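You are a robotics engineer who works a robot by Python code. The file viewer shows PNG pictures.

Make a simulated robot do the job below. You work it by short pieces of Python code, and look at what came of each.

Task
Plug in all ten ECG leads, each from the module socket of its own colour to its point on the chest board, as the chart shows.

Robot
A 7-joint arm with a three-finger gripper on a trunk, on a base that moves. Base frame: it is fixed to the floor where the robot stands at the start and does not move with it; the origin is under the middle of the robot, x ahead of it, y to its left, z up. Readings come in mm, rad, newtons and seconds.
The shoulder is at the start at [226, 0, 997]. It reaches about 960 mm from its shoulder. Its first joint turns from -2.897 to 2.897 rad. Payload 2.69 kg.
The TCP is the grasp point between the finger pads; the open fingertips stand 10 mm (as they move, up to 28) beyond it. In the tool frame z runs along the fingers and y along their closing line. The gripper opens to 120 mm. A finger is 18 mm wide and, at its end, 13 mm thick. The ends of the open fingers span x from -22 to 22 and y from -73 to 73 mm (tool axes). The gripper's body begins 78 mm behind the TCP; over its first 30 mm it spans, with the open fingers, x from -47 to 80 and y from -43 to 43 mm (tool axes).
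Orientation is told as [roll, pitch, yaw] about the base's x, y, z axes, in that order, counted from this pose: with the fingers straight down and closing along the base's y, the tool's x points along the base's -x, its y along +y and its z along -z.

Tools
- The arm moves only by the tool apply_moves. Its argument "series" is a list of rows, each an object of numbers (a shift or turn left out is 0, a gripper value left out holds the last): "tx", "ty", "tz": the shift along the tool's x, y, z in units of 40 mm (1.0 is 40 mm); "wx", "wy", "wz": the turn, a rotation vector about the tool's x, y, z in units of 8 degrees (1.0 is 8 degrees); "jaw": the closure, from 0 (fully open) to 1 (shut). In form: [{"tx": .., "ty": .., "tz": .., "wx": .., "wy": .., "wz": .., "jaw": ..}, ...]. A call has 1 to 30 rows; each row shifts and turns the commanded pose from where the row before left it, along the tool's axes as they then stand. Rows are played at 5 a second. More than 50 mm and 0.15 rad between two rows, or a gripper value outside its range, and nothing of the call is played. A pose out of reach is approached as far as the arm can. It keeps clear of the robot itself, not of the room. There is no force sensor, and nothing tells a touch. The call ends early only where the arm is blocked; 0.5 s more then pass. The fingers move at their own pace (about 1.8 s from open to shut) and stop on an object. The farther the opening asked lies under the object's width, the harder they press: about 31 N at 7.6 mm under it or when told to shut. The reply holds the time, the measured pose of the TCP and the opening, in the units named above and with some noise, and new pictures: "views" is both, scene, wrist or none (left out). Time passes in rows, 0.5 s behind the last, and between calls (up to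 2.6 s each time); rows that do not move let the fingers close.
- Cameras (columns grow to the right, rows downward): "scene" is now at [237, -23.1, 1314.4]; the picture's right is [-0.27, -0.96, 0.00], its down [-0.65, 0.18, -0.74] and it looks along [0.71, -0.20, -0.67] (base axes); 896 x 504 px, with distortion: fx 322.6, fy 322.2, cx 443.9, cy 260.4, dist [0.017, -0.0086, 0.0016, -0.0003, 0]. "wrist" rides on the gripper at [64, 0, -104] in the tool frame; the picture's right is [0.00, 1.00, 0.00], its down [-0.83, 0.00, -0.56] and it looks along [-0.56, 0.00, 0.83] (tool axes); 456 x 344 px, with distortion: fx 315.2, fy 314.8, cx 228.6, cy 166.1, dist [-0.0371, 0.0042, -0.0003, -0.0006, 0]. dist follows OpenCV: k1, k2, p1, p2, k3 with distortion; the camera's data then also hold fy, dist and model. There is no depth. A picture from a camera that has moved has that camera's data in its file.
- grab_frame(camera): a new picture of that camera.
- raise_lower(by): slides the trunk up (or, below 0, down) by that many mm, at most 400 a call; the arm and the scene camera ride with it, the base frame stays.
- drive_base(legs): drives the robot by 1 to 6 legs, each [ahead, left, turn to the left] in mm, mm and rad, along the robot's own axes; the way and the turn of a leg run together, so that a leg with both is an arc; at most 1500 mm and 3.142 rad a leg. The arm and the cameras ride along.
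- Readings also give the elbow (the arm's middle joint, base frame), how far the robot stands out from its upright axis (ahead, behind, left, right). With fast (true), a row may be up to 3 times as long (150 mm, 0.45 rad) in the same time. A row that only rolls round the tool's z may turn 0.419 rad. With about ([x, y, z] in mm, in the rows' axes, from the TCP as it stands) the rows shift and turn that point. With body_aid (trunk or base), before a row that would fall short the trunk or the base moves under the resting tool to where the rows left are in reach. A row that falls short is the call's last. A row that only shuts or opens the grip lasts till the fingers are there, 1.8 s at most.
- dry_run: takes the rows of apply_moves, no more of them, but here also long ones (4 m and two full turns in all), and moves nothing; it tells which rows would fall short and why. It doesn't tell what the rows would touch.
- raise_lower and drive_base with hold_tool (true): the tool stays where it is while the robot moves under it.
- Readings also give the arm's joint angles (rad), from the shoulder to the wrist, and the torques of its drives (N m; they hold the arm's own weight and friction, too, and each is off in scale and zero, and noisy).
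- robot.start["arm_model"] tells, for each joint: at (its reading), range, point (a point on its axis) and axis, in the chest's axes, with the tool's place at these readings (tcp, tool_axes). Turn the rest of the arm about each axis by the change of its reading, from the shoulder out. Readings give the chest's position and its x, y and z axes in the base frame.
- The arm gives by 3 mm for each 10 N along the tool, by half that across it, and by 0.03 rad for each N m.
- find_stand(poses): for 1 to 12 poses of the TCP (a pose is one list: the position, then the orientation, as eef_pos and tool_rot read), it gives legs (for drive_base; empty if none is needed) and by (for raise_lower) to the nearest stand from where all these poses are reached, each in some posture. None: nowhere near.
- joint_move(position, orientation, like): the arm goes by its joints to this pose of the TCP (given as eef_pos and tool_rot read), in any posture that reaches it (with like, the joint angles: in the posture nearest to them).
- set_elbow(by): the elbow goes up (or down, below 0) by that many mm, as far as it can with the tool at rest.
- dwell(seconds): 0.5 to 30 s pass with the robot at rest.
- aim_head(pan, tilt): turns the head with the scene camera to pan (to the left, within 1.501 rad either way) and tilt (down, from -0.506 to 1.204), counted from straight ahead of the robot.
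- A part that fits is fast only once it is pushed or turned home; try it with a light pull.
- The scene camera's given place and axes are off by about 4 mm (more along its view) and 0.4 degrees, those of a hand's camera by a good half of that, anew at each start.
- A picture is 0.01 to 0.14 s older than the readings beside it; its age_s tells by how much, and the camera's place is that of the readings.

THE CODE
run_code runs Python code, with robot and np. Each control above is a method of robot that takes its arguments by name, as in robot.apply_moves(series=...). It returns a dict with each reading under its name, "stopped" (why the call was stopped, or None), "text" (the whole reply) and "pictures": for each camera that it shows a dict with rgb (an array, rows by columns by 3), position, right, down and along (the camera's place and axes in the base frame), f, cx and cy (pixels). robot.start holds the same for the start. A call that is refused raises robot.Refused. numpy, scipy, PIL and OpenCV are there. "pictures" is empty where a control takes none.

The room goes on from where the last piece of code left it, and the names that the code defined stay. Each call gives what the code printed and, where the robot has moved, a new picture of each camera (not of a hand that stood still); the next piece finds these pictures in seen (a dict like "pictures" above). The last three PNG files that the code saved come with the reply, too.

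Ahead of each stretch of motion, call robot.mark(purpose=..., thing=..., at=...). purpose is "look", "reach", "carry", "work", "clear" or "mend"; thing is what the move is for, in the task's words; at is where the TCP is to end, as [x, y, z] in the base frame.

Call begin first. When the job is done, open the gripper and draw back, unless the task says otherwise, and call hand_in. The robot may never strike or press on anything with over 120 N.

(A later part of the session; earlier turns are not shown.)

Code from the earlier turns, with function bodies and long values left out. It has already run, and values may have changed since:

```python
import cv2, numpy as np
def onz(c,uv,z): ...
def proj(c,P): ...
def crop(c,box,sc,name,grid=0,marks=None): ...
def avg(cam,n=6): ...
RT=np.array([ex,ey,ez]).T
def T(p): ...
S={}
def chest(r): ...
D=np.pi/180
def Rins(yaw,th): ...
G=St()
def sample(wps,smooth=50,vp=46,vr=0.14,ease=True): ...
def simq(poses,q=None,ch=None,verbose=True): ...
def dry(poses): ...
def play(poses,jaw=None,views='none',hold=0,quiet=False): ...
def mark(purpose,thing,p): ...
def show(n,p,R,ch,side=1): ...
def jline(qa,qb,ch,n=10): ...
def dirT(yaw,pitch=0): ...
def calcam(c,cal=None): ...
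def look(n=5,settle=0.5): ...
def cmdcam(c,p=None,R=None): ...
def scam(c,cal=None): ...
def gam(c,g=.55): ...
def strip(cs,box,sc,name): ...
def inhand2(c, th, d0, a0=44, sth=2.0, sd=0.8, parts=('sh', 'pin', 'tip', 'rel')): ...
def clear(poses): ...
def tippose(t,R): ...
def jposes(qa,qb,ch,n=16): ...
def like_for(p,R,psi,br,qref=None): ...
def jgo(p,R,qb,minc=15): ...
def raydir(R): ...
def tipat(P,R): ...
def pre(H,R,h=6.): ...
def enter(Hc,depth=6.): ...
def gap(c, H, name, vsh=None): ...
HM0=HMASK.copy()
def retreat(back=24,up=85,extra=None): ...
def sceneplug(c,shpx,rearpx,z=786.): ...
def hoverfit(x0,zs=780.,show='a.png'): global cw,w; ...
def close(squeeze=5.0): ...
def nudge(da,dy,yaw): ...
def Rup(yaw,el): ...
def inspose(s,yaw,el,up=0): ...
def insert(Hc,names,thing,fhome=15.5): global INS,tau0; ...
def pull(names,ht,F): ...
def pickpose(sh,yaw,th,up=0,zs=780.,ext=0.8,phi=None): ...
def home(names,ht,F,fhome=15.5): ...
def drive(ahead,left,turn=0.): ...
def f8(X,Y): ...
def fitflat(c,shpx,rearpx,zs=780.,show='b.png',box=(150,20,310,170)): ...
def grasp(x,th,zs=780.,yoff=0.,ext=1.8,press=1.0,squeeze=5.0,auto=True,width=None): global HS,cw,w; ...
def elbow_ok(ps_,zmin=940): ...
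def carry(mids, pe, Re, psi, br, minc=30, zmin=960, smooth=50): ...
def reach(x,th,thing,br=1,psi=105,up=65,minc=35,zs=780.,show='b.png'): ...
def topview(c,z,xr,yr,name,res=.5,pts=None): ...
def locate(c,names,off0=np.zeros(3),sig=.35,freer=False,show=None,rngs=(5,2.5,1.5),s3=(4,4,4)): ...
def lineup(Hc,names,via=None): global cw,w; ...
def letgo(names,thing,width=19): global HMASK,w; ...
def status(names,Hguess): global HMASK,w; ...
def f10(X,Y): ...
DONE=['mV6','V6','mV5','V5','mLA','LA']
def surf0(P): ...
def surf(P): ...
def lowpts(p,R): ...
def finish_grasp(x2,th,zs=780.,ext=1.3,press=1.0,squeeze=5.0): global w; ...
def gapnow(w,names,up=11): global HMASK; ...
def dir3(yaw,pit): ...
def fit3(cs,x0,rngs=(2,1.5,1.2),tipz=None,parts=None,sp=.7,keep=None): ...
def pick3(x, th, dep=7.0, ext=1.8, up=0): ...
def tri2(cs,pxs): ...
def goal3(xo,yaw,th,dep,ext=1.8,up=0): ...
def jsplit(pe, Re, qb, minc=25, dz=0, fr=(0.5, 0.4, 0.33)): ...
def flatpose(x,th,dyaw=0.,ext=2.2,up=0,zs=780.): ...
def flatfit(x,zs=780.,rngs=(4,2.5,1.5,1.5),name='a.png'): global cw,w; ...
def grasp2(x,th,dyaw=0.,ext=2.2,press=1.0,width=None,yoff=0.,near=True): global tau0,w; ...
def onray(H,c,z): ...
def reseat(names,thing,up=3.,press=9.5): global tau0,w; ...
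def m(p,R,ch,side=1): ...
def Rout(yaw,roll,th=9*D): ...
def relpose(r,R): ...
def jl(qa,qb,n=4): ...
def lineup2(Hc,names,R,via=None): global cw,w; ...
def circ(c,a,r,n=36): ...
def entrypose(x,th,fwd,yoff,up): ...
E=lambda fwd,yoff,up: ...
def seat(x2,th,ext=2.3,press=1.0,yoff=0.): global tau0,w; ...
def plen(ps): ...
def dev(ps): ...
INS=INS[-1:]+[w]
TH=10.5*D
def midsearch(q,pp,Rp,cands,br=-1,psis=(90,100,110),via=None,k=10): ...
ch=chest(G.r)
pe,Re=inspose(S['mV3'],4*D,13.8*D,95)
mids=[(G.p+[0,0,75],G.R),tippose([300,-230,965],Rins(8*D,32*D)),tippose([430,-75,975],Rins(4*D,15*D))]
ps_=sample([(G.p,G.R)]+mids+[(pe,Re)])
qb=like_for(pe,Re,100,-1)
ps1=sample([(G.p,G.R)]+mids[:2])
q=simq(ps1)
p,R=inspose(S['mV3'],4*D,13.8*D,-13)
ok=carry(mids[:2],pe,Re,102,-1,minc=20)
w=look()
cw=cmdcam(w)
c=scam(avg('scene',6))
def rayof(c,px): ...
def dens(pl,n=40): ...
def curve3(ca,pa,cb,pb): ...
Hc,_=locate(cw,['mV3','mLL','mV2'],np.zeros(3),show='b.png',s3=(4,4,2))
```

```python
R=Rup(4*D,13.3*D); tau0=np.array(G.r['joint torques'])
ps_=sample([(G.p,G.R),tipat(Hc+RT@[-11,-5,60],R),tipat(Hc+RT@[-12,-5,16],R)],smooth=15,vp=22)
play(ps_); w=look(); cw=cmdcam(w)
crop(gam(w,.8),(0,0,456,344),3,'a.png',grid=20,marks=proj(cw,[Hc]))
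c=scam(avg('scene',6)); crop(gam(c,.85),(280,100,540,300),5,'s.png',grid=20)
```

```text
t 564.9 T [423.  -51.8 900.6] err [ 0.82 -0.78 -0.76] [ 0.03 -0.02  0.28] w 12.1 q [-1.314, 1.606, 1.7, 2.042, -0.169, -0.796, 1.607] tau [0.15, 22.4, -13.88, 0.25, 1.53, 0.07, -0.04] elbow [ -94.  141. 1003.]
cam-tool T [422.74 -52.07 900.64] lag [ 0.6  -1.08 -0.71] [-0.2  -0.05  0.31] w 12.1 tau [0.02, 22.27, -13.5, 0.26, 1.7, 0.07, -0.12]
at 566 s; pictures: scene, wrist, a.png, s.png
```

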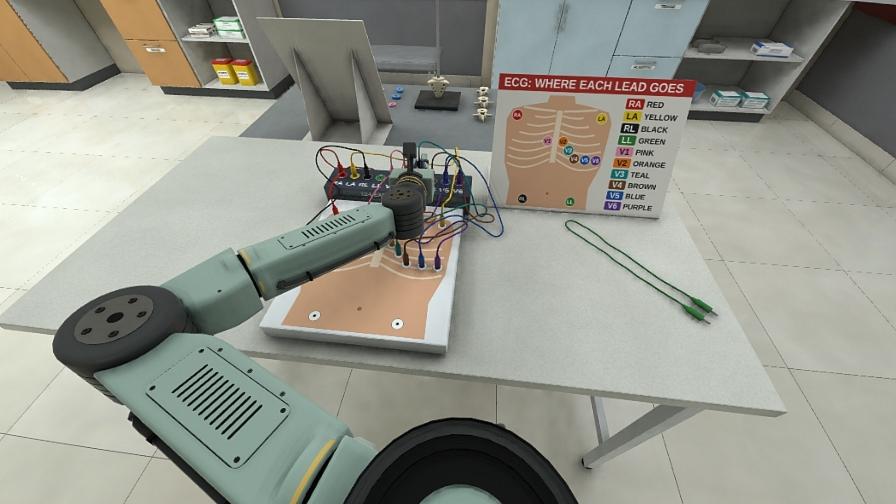

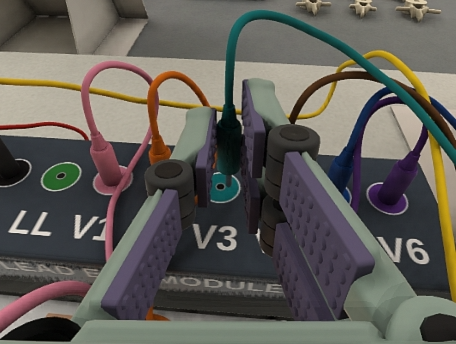

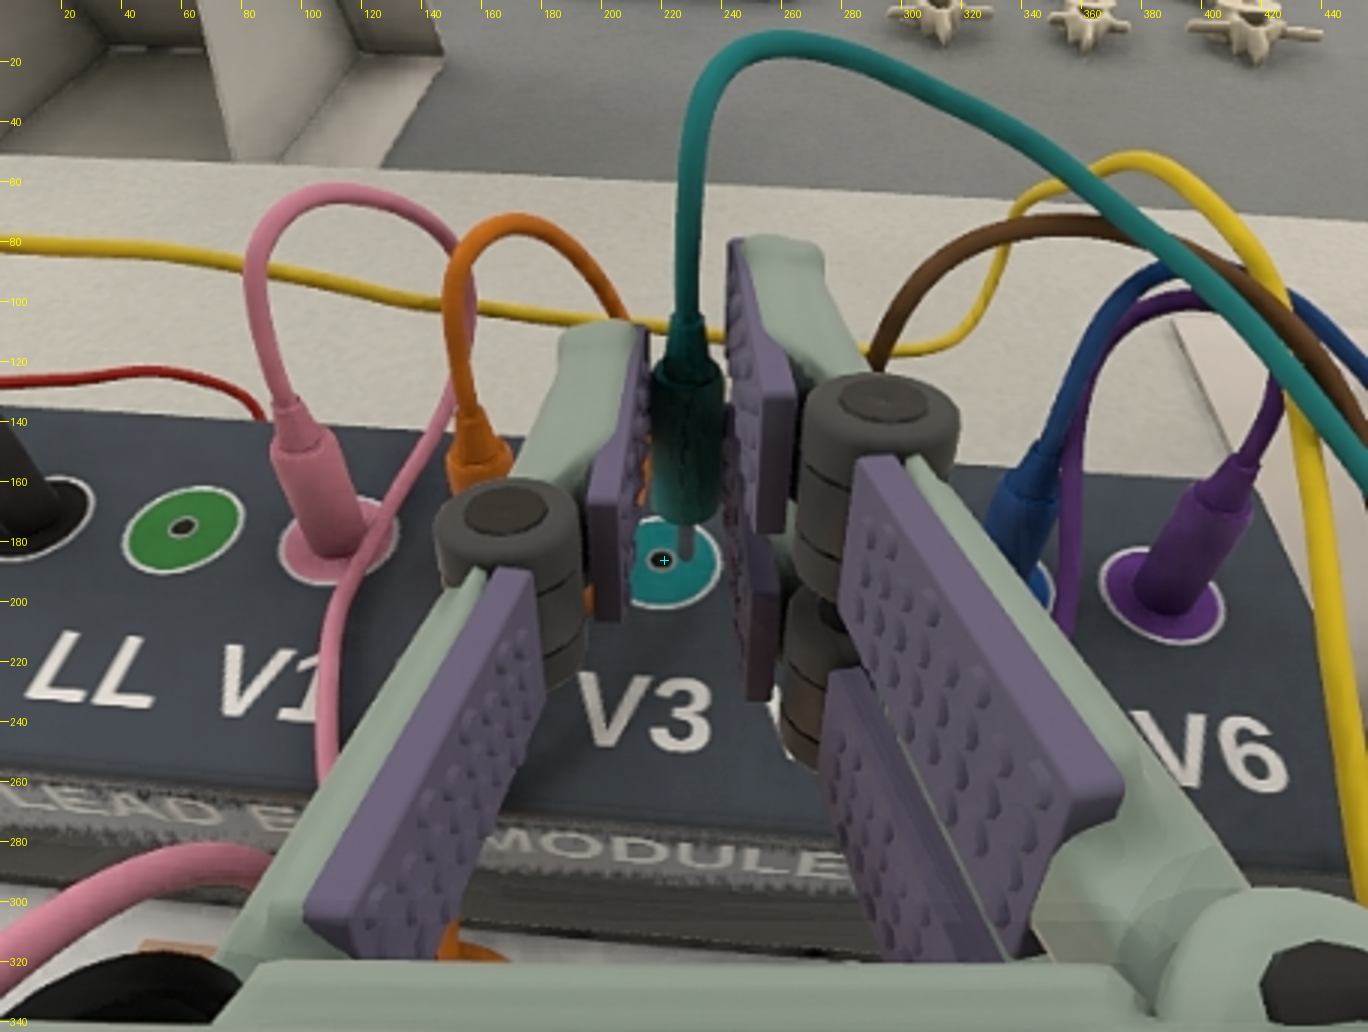

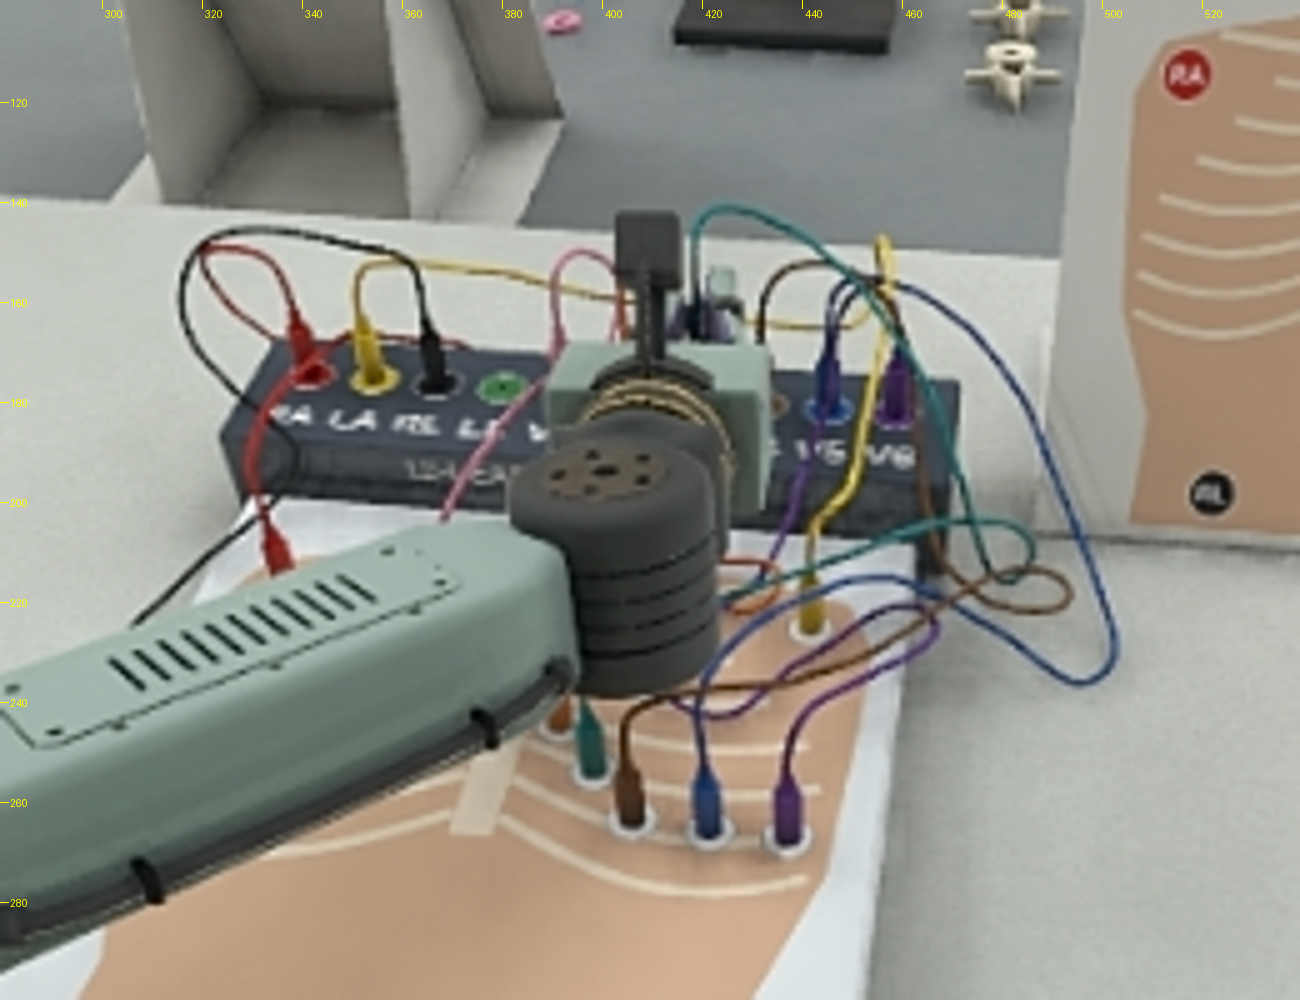

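```python
HS=inhand2(w,9.8*D,5.8,a0=46.2,sd=.3,sth=.7,parts=('sh','pin','tip','rel'))
names=['mV3','mLL','mV6']
Hc,_=locate(cw,names,Hc-S['mV3'],show='b.png',s3=(2,2,.8))
R=G.R
wps=[(G.p,R),tipat(Hc+RT@[-10,-4,5.5],R),tipat(pre(Hc,R,5.),R)]
play(sample(wps,smooth=4,vp=7),quiet=True); w=look(); cw=cmdcam(w)
Hc,x_=locate(cw,names,Hc-S[names[0]],show='b.png',s3=(2,2,.6)); print('hole-tip',((Hc-G.p-G.R@HS['tip'])@RT).round(2))
crop(gam(w,.6),(195,135,260,210),12,'a.png',grid=5,marks=proj(cw,[Hc,G.p+G.R@HS['tip']]))
```

```text
a 45.90 (corner 43.50) y -0.17 yaw -0.30 th 8.6 d 5.01 res 0.32 tip [-37.675  -0.243  31.806]
shift [-1.37  1.5   0.08] pts [19, 48, 39] own 1.17 res 0.08
cam-tool T [428.43 -45.5  889.56] lag [-0.45  0.16 -1.  ] [-0.24 -0.06  0.3 ] w 12.1 tau [-0.27, 22.95, -13.7, 0.31, 1.68, 0.03, -0.1]
shift [-1.11  1.1   0.34] pts [10, 48, 39] own 1.28 res 0.08
hole-tip [ 5.34 -0.02 -4.74]
at 567 s; pictures: scene, wrist, b.png, a.png
```

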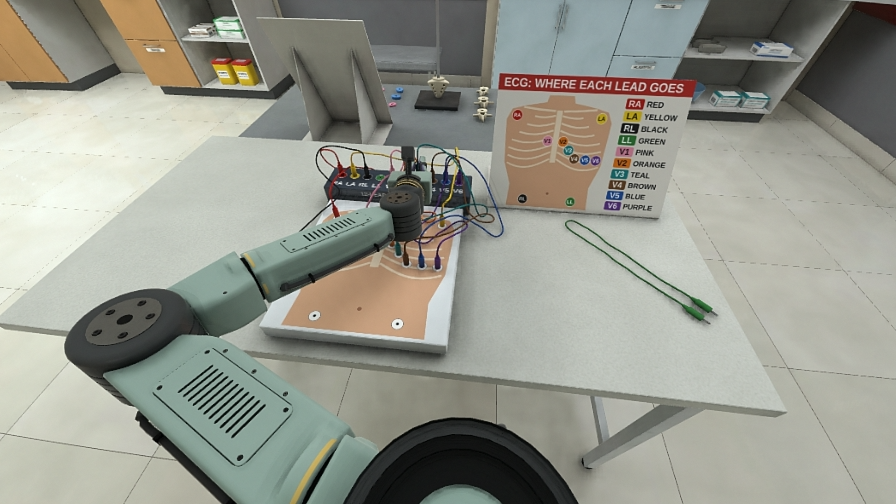

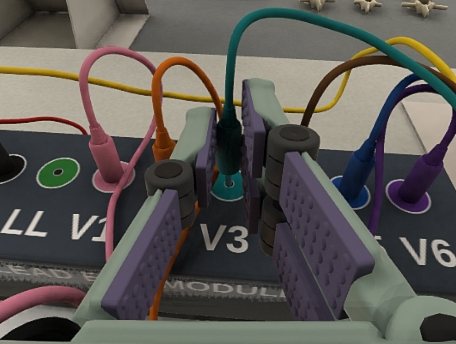

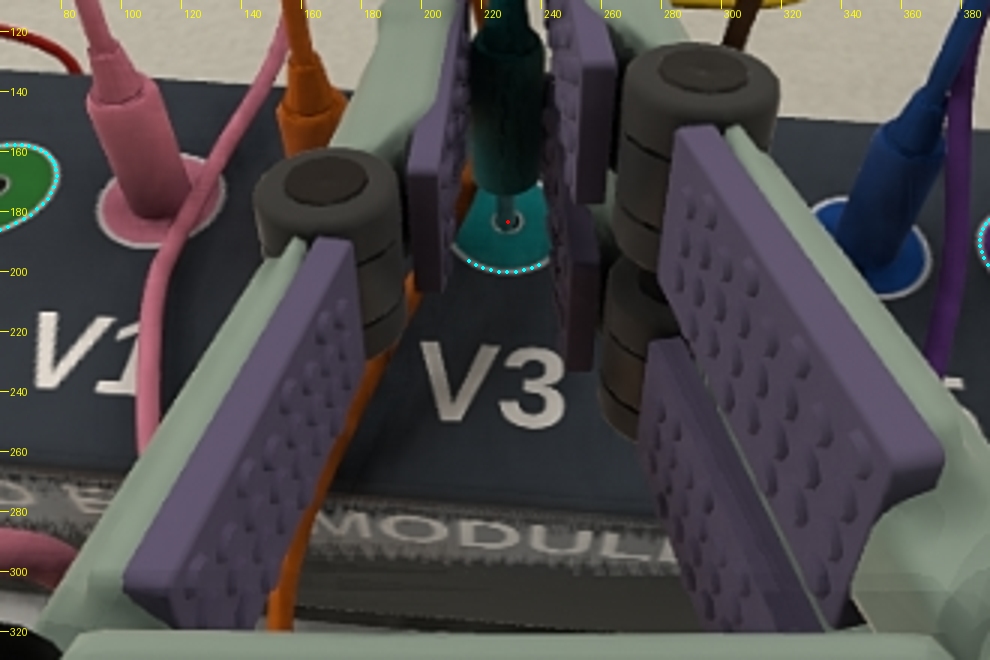

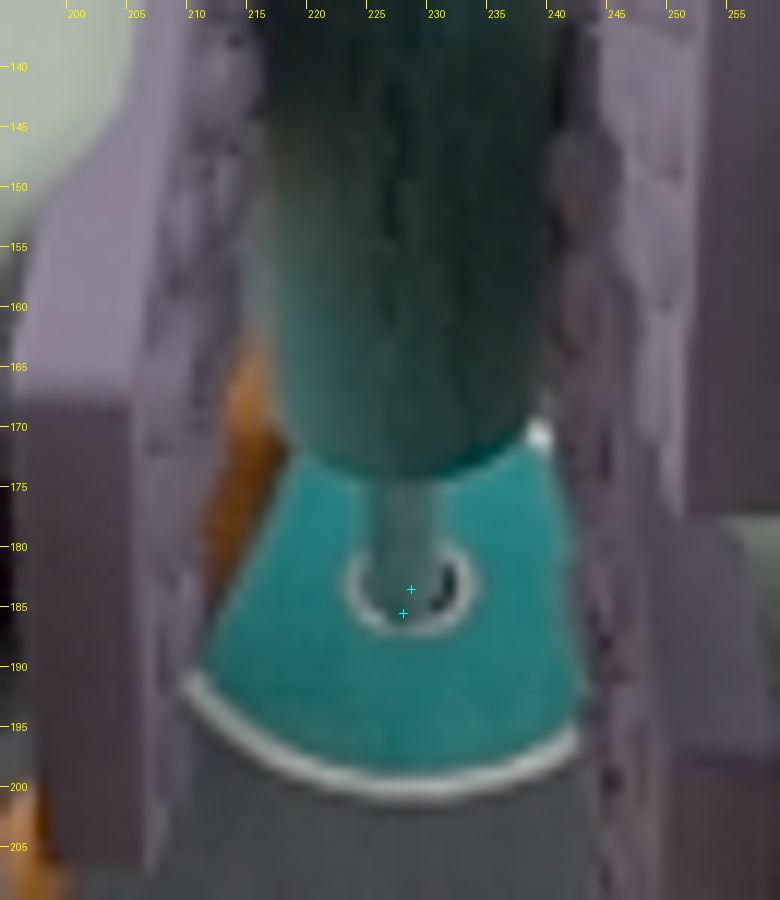

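```python
def pull(names,ht,F):
    lag=(w['tool'][0]-G.p)[2]; k=np.clip(F[2]/max(lag,1),1.8,3.2); up=(F[2]+3)/k*.92
    play([(G.p+[0,0,up*.6],G.R),(G.p+[0,0,up],G.R)],quiet=True); H,ht2,F2=status(names,ht)
    if F2[2]>0:
        play([(G.p+[0,0,(F2[2]+2.5)/5.],G.R)],quiet=True); H,ht2,F2=status(names,ht)
    INS.append(w); G.H=H
    print('pull',F2[2].round(1),'gave',(ht[2]-ht2[2]).round(2)); return ht[2]-ht2[2]<.9
ok=insert(Hc,names,"teal lead plug into the module's teal socket"); print(ok)
strip(INS,(200,100,260,205),5,'a.png')
```

```text
cam-tool T [434.44 -44.5  879.49] lag [0.02 1.17 0.67] [-0.39 -0.22  0.2 ] w 12.1 tau [-1.49, 21.4, -11.6, -0.23, 1.01, -0.33, 0.05]
shift [-0.77  1.94 -0.34] pts [9, 48, 39] own 0.33 res 0.06
   hole-tip [-0.13  0.09  5.58] F [ 1.4 -1.3  3.5]
lean [-4.6 -0.4]
cam-tool T [431.72 -46.95 872.85] lag [-0.27 -1.08  7.51] [-0.24 -1.04  0.23] w 12.1 tau [-1.38, 17.05, -5.07, -0.17, -1.3, -0.27, -0.07]
shift [-0.87 -0.14  0.69] pts [8, 48, 39] own 0.19 res 0.12
   hole-tip [ 1.82  0.31 12.91] F [ 2.7 -0.6 15.1]
cam-tool T [431.69 -45.88 871.68] lag [-0.3  -0.01 -1.95] [-0.44  0.12  0.1 ] w 12.1 tau [-1.63, 23.81, -14.92, -0.35, 2.32, -0.25, -0.05]
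shift [-1.27  0.76 -1.28] pts [8, 48, 39] own 0.49 res 0.05
   hole-tip [ 2.45  0.36 12.58] F [ 0.4 -1.4 -2.8]
pull -2.8 gave 0.33
True
at 572 s; pictures: scene, wrist, a.png
```

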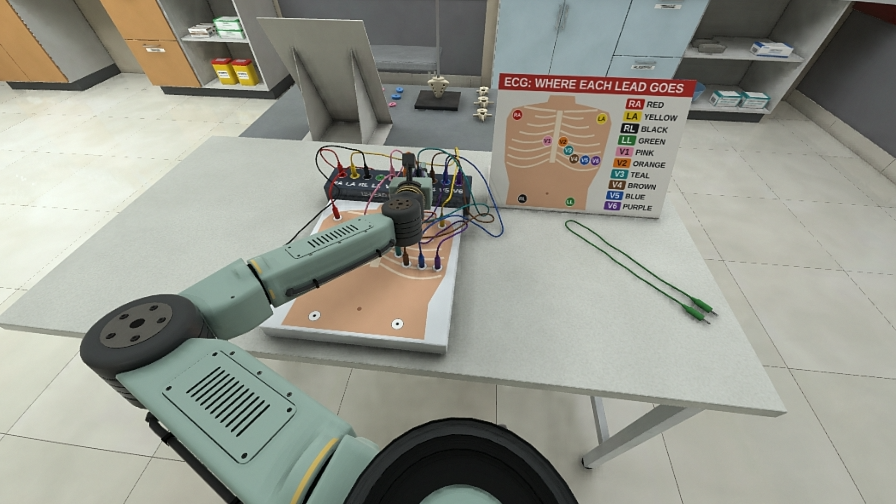

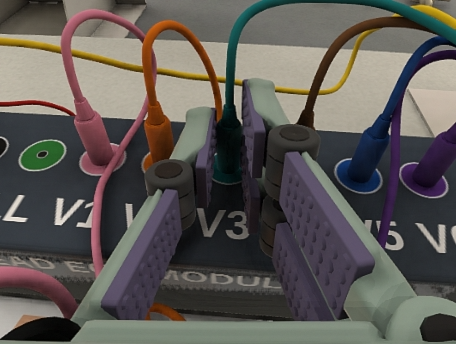

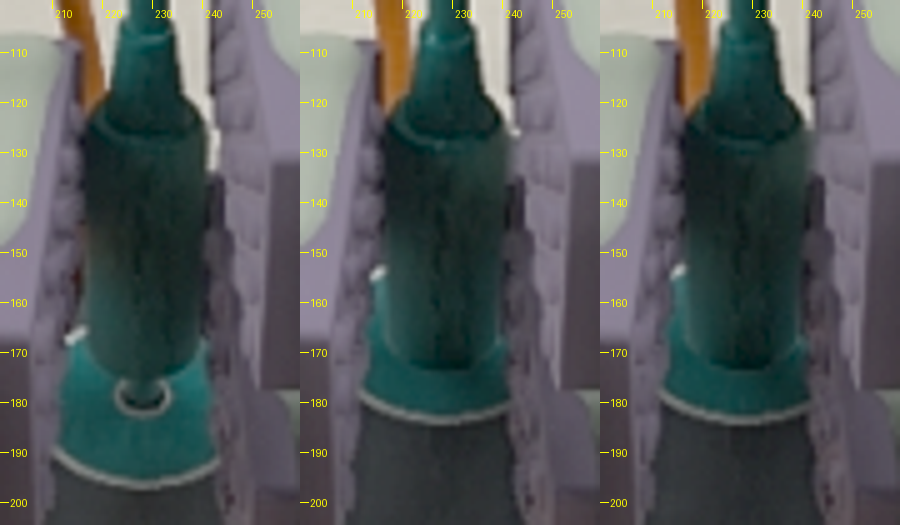

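```python
letgo(['mV3'],"teal lead plug in the module",width=17.5)
w=calcam(avg('wrist',10))
crop(gam(w,.7),(0,0,456,344),3,'a.png',grid=20)
crop(gam(w,.55),(195,135,260,200),12,'b.png',grid=5)
crop(gam(w,.55),(325,135,456,215),9,'s.png',grid=10)
```

```text
cam-tool T [433.64 -44.42 874.41] lag [1.65 1.45 0.79] [-0.39  0.1   0.15] w 18.1 tau [0.15, 22.01, -13.93, 0.61, 1.66, 0.0, -0.12]
shift [ 0.27  1.08 -0.09] pts [20] own 0.02 res 0.04
gap 0.47
at 573 s; pictures: scene, wrist, a.png, b.png, s.png
```

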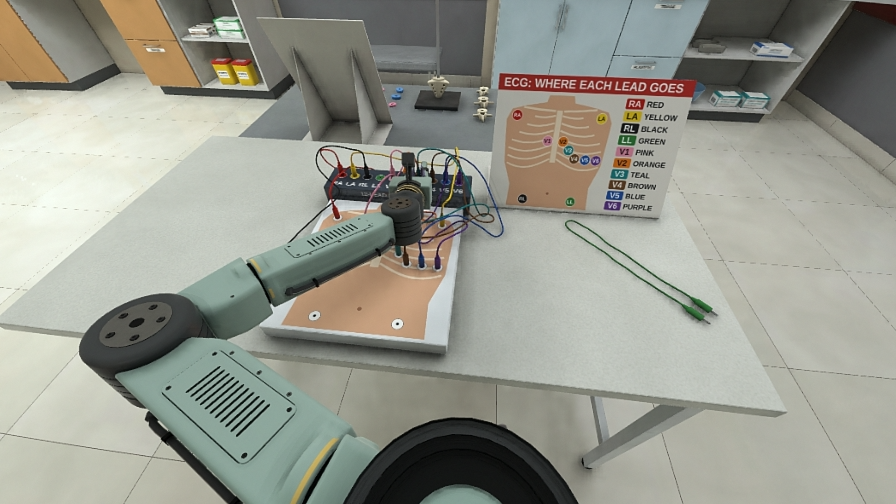

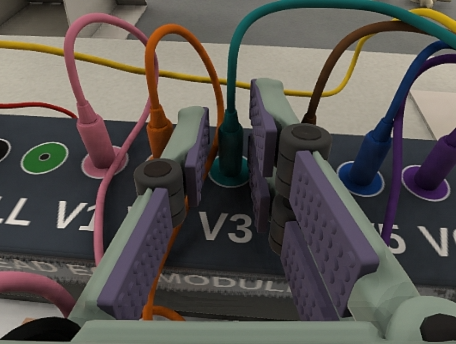

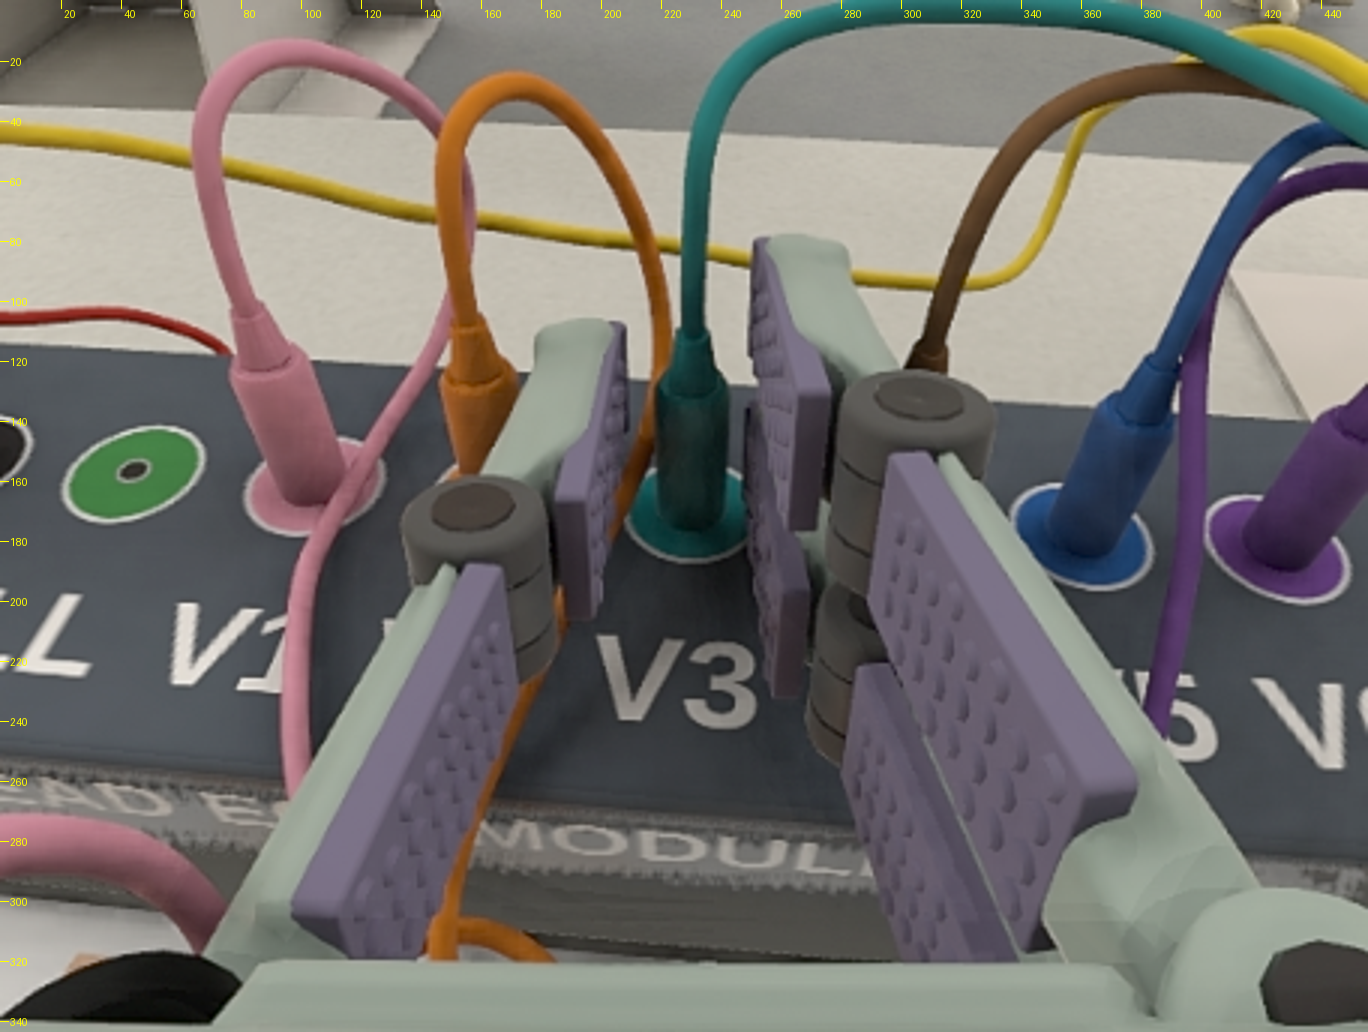

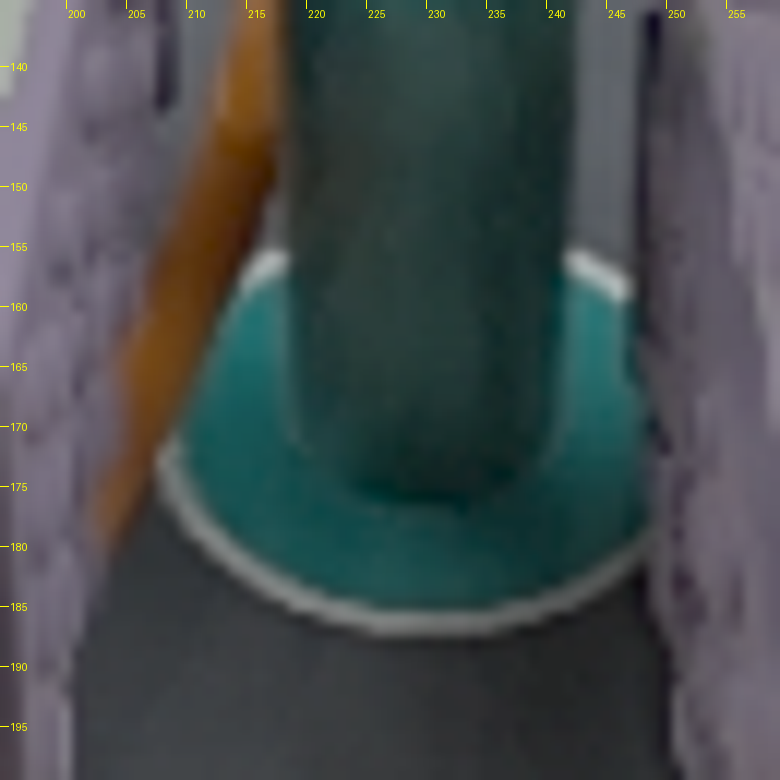

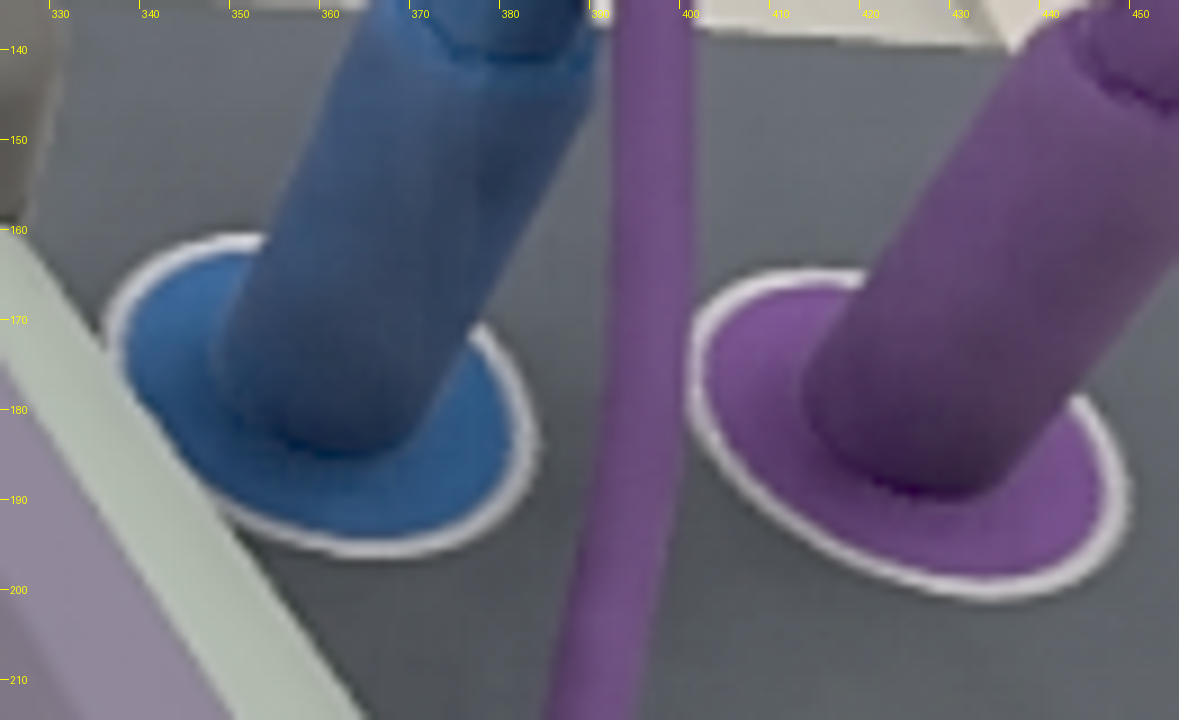

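```python
DONE.append('mV3')
HMASK=np.zeros_like(HM0)
try:
    for n in ('mV5','mV6','mV1'):
        Hw,_=locate(w,[n],np.zeros(3),s3=(2,2,.5)); print(n,gap(w,Hw,n))
finally: HMASK=HM0
c=scam(avg('scene',12)); crop(gam(c,.85),(670,285,730,335),16,'s.png',grid=5)
topview(c,783,(80,480),(-760,-340),'a.png',res=.5)
```

```text
shift [-0.2   0.97  0.23] pts [30] own 0.01 res 0.06
mV5 0.21
shift [ 0.03  0.57 -0.18] pts [39] own 0.0 res 0.07
mV6 0.07
shift [ 1.56  2.21 -1.04] pts [32] own 0.01 res 0.1
mV1 0.33
at 573 s; pictures: s.png, a.png
```

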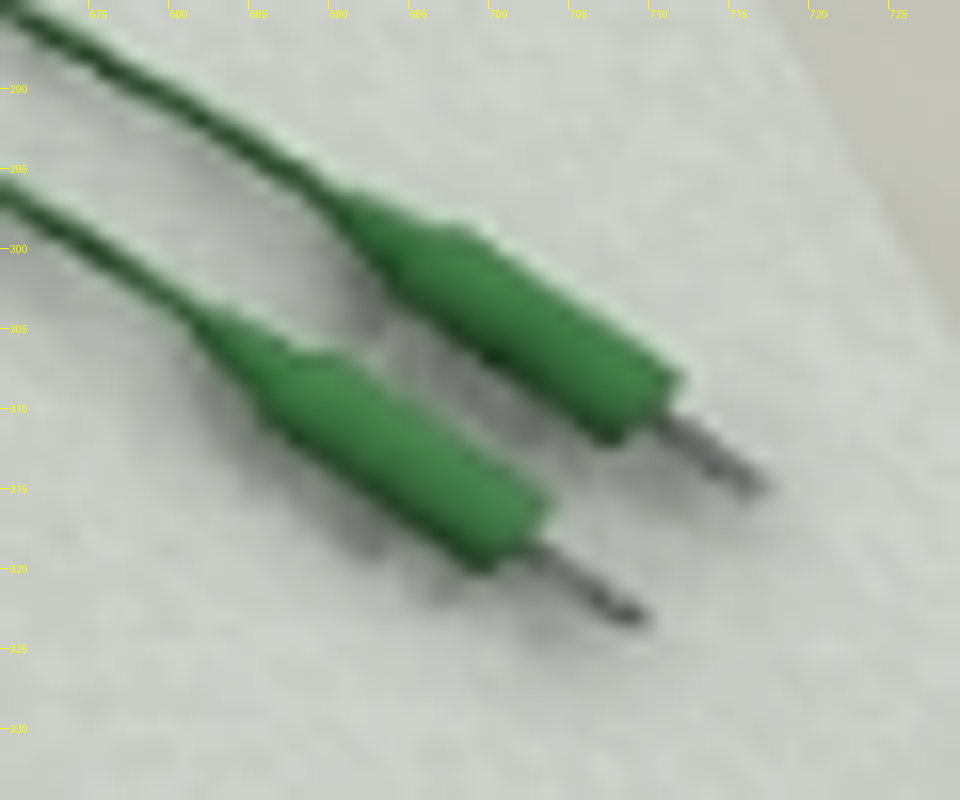

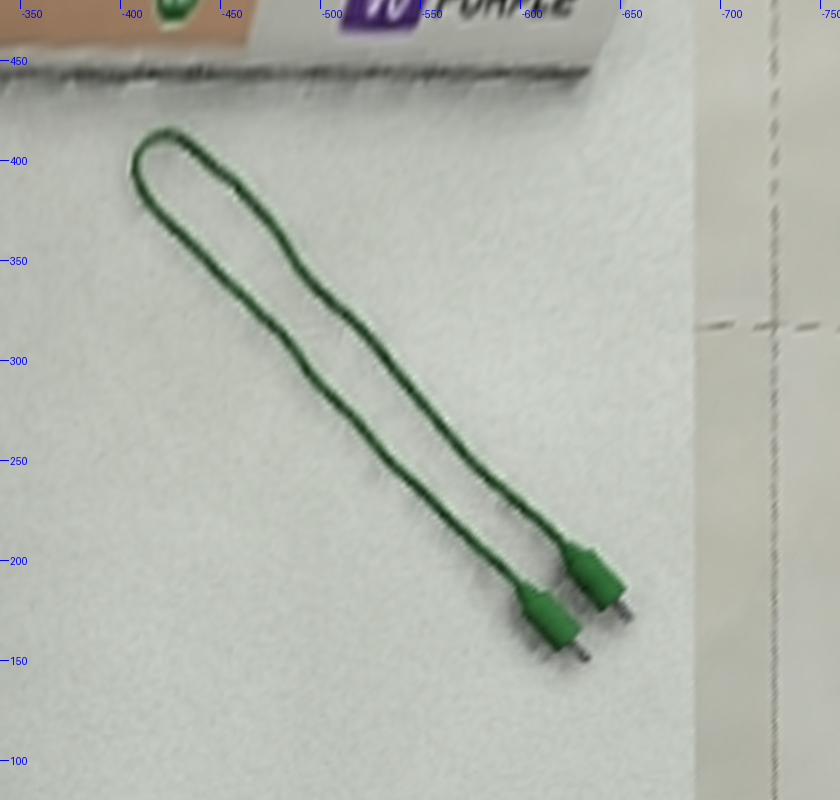

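```python
xA=sceneplug(c,(702,318.2),(688,309.3)); xB=sceneplug(c,(710.3,310),(696,301))
d=dirT(xA[2])@RT; print('lateral',np.cross(d[:2],(xB-xA)[:2]),'along',d[:2]@(xB-xA)[:2])
ch=chest(G.r); print(G.r['joint angles'])
pp,Rp=flatpose(xA,TH,ext=2.5,up=45); show('pickA',pp,Rp,ch)
for yaw in (-30,-45,-60,-75,-90):
    pe,Re=inspose(S['LL'],yaw*D,13.5*D,20); show('LL %d'%yaw,pe,Re,ch)
for yaw in (5,-3,-10):
    pe,Re=inspose(S['mLL'],yaw*D,13.5*D,20); show('mLL %d'%yaw,pe,Re,ch)
for yaw in (-20,-35,-45,-60):
    pe,Re=inspose(S['RL'],yaw*D,13.5*D,20); show('RL %d'%yaw,pe,Re,ch)
```

```text
plug [ 157.1 -621.5] yaw -137.8 res 0.12
plug [ 177.8 -643.6] yaw -137.4 res 0.13
lateral 30.32959755745503 along -0.5367355573146982
[-1.3, 1.552, 1.735, 1.988, -0.108, -0.761, 1.602]
pickA       psi 90 [-0.07  1.69  1.46  1.54  1.35  1.53 -2.23] m 0.48 ez 1042 | psi 90 [-0.07  1.69  1.46  1.54 -1.79 -1.53  0.91] m 0.48 ez 1042 |
LL -30      -- | -- |
LL -45      psi 105 [-2.39  1.74  1.84  2.4   0.1   0.75  1.77] m 0.16 ez 1048 | psi 90 [-2.44  1.5   1.75  2.4  -2.7  -0.81 -1.71] m 0.16 ez 966 |
LL -60      psi 105 [-2.21  1.73  1.83  2.23  0.12  1.    1.78] m 0.34 ez 1045 | psi 85 [-2.27  1.42  1.68  2.23 -2.69 -1.09 -1.71] m 0.17 ez 940 |
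LL -75      psi 100 [-2.04  1.65  1.78  2.06  0.21  1.25  1.73] m 0.51 ez 1016 | psi 85 [-2.08  1.42  1.65  2.06 -2.73 -1.32 -1.64] m 0.13 ez 941 |
LL -90      psi 100 [-1.86  1.64  1.78  1.91  0.23  1.48  1.77] m 0.53 ez 1013 | psi 85 [-1.89  1.43  1.63  1.91 -2.75 -1.54 -1.58] m 0.11 ez 942 |
mLL 5       psi 80 [-1.43  1.39  1.53  1.86  2.73  0.61 -1.03] m 0.14 ez 932 | psi 100 [-1.41  1.67  1.74  1.86 -0.2  -0.52  1.61] m 0.50 ez 1025 |
mLL -3      psi 80 [-1.45  1.39  1.52  1.8   2.44  0.43 -0.73] m 0.42 ez 934 | psi 100 [-1.44  1.66  1.74  1.8  -0.27 -0.29  1.72] m 0.50 ez 1024 |
mLL -10     psi 95 [-1.46  1.59  1.68  1.72  2.18  0.15 -0.64] m 0.57 ez 1000 | psi 100 [-1.45  1.66  1.74  1.72 -0.66 -0.1   2.15] m 0.51 ez 1022 |
RL -20      psi 105 [-2.53  1.73  1.84  2.27  0.02  0.6   1.76] m 0.30 ez 1046 | psi 85 [-2.59  1.42  1.69  2.27 -2.57 -0.7  -1.88] m 0.27 ez 939 |
RL -35      psi 100 [-2.4   1.65  1.78  2.07  0.16  0.92  1.67] m 0.46 ez 1016 | psi 85 [-2.43  1.42  1.65  2.07 -2.69 -0.99 -1.74] m 0.17 ez 941 |
RL -45      psi 100 [-2.29  1.64  1.78  1.93  0.17  1.11  1.69] m 0.53 ez 1014 | psi 85 [-2.32  1.42  1.63  1.93 -2.73 -1.17 -1.67] m 0.13 ez 942 |
RL -60      psi 100 [-2.11  1.63  1.77  1.73  0.18  1.39  1.74] m 0.54 ez 1009 | psi 80 [-2.14  1.36  1.55  1.73 -2.7  -1.47 -1.66] m 0.17 ez 923 |
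at 573 s; pictures: none, as the robot has not moved
```

```python
pp,Rp=flatpose(xA,TH,ext=2.5,up=45); pp=pp-1.2*Rp[:,1]; qb=like_for(pp,Rp,100,-1); print(qb)
p1=G.p-24*G.R[:,2]+[0,0,4]; p2=G.p-45*G.R[:,2]+[0,0,100]
ret=[(p1,G.R),(p2,G.R)]
ps_=sample([(G.p,G.R)]+ret,smooth=20,vp=32); q=simq(ps_); jline(q,qb,ch,8)
mid=tippose([320,-200,985],Rins(5*D,35*D))
ps_=sample([(G.p,G.R)]+ret+[mid],smooth=25,vp=36); q=simq(ps_); jline(q,qb,ch,8); print(dev(jposes(q,qb,ch)))
```

```text
[-0.078  1.807  1.581  1.55  -1.92  -1.408  0.947]
ok 6 q [-1.419  1.79   1.572  2.148 -0.392 -0.786  1.627] psi 101 min margin 0.37 min elbow z 986
0.0 [416. -47. 978.] [ 0.97  0.07 -0.23] [0.23 0.02 0.97] wrist [ 160.  -65. 1038.]
0.12 [ 441. -102.  949.] [ 0.93  0.04 -0.36] [0.34 0.22 0.91] wrist [ 195. -111. 1043.]
0.25 [ 453. -168.  920.] [ 0.87 -0.01 -0.49] [0.46 0.38 0.8 ] wrist [ 223. -165. 1049.]
0.38 [ 449. -242.  891.] [ 0.78 -0.07 -0.62] [0.57 0.5  0.65] wrist [ 244. -224. 1055.]
0.5 [ 428. -321.  864.] [ 0.65 -0.12 -0.75] [0.66 0.58 0.48] wrist [ 255. -289. 1061.]
0.62 [ 388. -400.  843.] [ 0.5  -0.17 -0.85] [0.72 0.63 0.3 ] wrist [ 257. -356. 1067.]
0.75 [ 332. -477.  829.] [ 0.31 -0.2  -0.93] [0.75 0.65 0.12] wrist [ 249. -425. 1074.]
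0.88 [ 259. -546.  824.] [ 0.11 -0.2  -0.97] [ 0.75  0.65 -0.05] wrist [ 229. -494. 1080.]
1.0 [ 174. -605.  828.] [-0.09 -0.17 -0.98] [ 0.74  0.65 -0.18] wrist [ 199. -561. 1087.]
ok 10 q [-1.224  2.112  1.285  2.211 -1.217 -1.14   1.74 ] psi 113 min margin 0.05 min elbow z 987
0.0 [ 338. -199. 1018.] [ 0.82  0.07 -0.57] [0.57 0.05 0.82] wrist [ 124. -217. 1169.]
0.12 [ 347. -244.  997.] [ 0.75  0.   -0.66] [0.64 0.2  0.74] wrist [ 148. -245. 1170.]
0.25 [ 348. -293.  974.] [ 0.67 -0.06 -0.74] [0.71 0.32 0.62] wrist [ 170. -278. 1168.]
0.38 [ 341. -346.  949.] [ 0.57 -0.12 -0.81] [0.77 0.42 0.48] wrist [ 190. -315. 1162.]
0.5 [ 325. -401.  923.] [ 0.46 -0.17 -0.87] [0.81 0.49 0.33] wrist [ 204. -357. 1154.]
0.62 [ 300. -456.  898.] [ 0.33 -0.2  -0.92] [0.82 0.54 0.18] wrist [ 214. -404. 1141.]
0.75 [ 266. -509.  873.] [ 0.19 -0.21 -0.96] [0.81 0.58 0.03] wrist [ 216. -454. 1126.]
0.88 [ 224. -559.  850.] [ 0.04 -0.2  -0.98] [ 0.78  0.61 -0.09] wrist [ 212. -507. 1108.]
1.0 [ 174. -605.  828.] [-0.09 -0.17 -0.98] [ 0.74  0.65 -0.18] wrist [ 199. -561. 1087.]
(np.float64(61.157266343838), np.float64(0.0))
at 573 s; pictures: none, as the robot has not moved
```

```python
mid=tippose([335,-200,990],Rins(5*D,32*D))
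ps_=sample([(G.p,G.R)]+ret+[mid],smooth=25,vp=36); q=simq(ps_)
mark('clear',"teal lead plug in the module",mid[0]); play(ps_)
w=calcam(avg('wrist',3)); crop(gam(w,.8),(0,0,456,344),2,'b.png')
mark('reach',"green lead plug",flatpose(xA,TH,ext=2.5)[0])
if jsplit(pp,Rp,qb,20): xA=hoverfit(xA)
c=scam(avg('scene',6)); crop(gam(c,.85),(280,120,540,340),4.5,'s.png',grid=20)
```

```text
ok 10 q [-1.206  2.107  1.309  2.202 -1.141 -1.127  1.709] psi 113 min margin 0.06 min elbow z 987
t 575.8 T [ 329.9 -200.5 1038.8] err [ 1.84  0.38 -0.  ] [ 0.03 -0.04  0.  ] w 18.1 q [-1.136, 1.911, 1.232, 2.199, -1.072, -1.314, 1.81] tau [-0.61, 17.47, -11.48, -3.05, 2.06, 0.3, -0.1] elbow [ -48.   92. 1128.]
t 578.6 T [ 177.9 -600.1  855.9] err [ 1.03 -0.26  0.05] [-0.12 -0.1  -0.07] w 18.1 q [-0.079, 1.829, 1.597, 1.548, -1.943, -1.395, 0.955] stopped None
cam-tool T [ 176.77 -599.82  855.55] lag [-0.1   0.02 -0.3 ] [0.06 0.03 0.22] w 18.1 tau [-0.23, 25.72, -12.84, -1.19, -0.07, 0.15, -0.06]
plug [ 157.81 -625.1 ] yaw -138.2 res 0.21 moved [ 0.75 -3.64 -0.01]
at 579 s; pictures: scene, wrist, b.png, a.png, s.png
```

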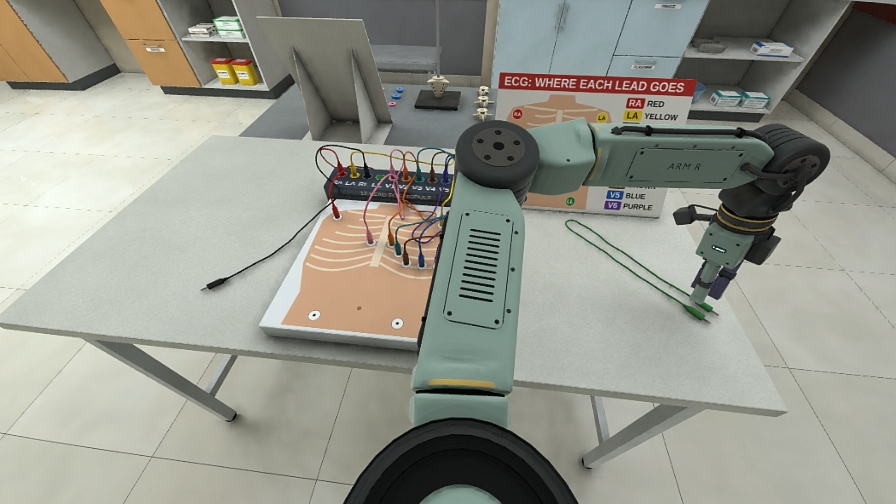

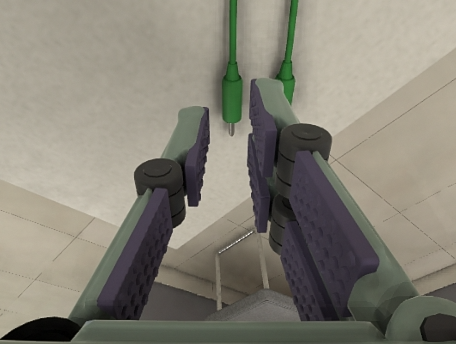

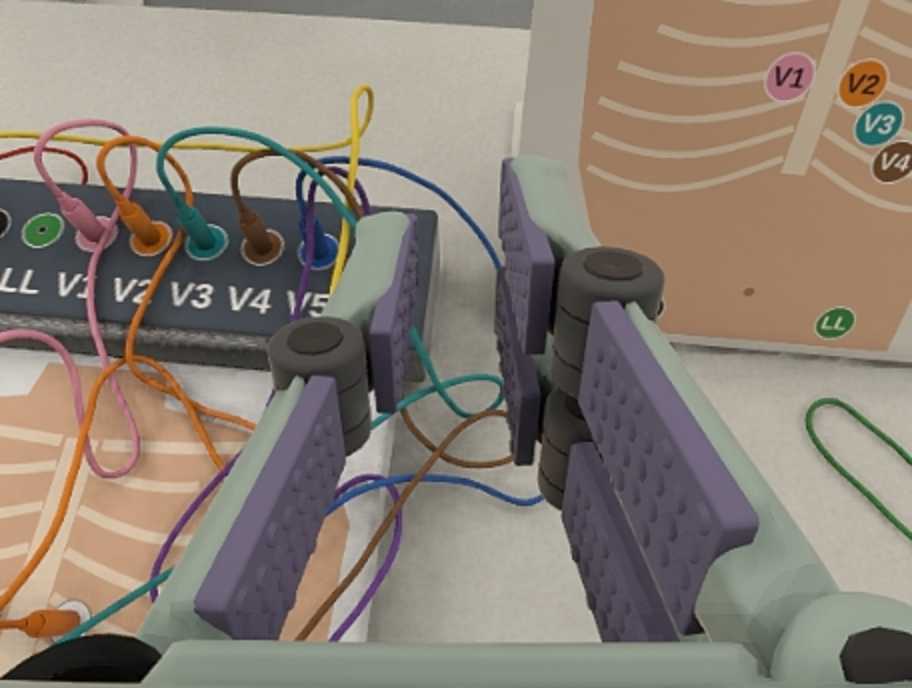

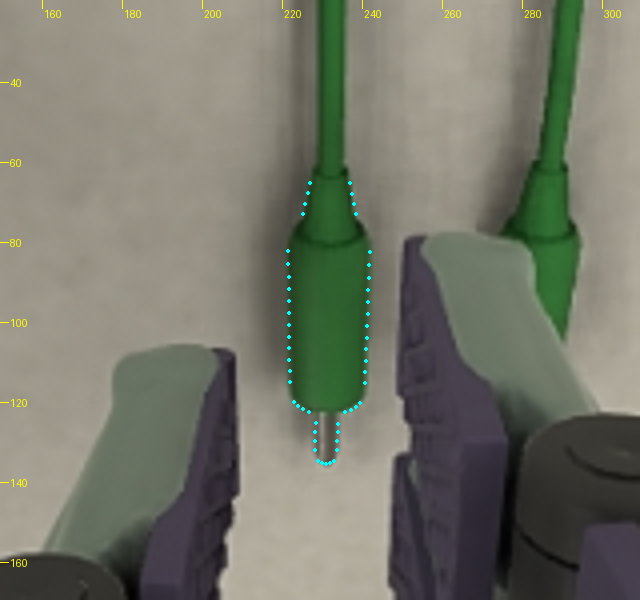

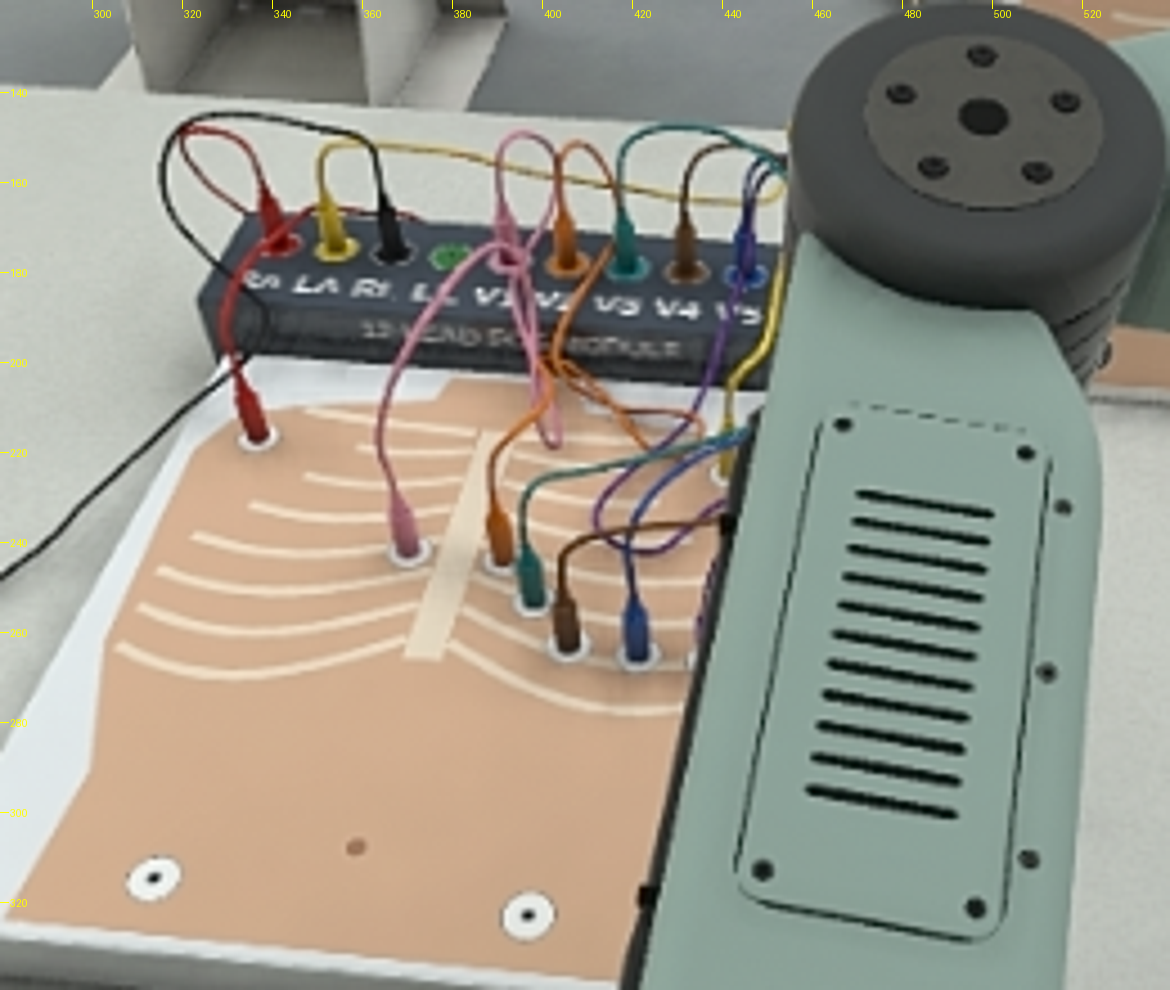

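```python
ok=grasp2(xA,TH,ext=2.3,yoff=-.8,press=1.3); print(ok)
if ok: HS=inhand2(calcam(avg('wrist',4)),TH,6.1,a0=45.6,sd=.3,sth=.7)
```

```text
cam-tool T [ 178.12 -604.85  816.04] lag [ 0.26 -0.82 -0.83] [ 0.01 -0.02  0.1 ] w 18.1 tau [0.37, 26.12, -13.06, -1.32, -0.1, 0.14, 0.0]
fit [ 157.62 -625.58] yaw -137.9 moved [-0.19 -0.47  0.  ] res 0.15
cam-tool T [ 178.67 -604.32  810.92] lag [0.82 0.39 1.32] [ 0.07 -0.08  0.33] w 18.1 tau [0.75, 26.94, -12.17, -1.24, -0.18, 0.36, -0.04]
a 45.60 (corner 43.26) y -0.44 yaw -0.33 pitch,n  res 0.19 sh [-23.898  -0.442  30.408]
F [0.1 0.9 1.1]
not closed
False
at 582 s; pictures: scene, wrist, a.png
```

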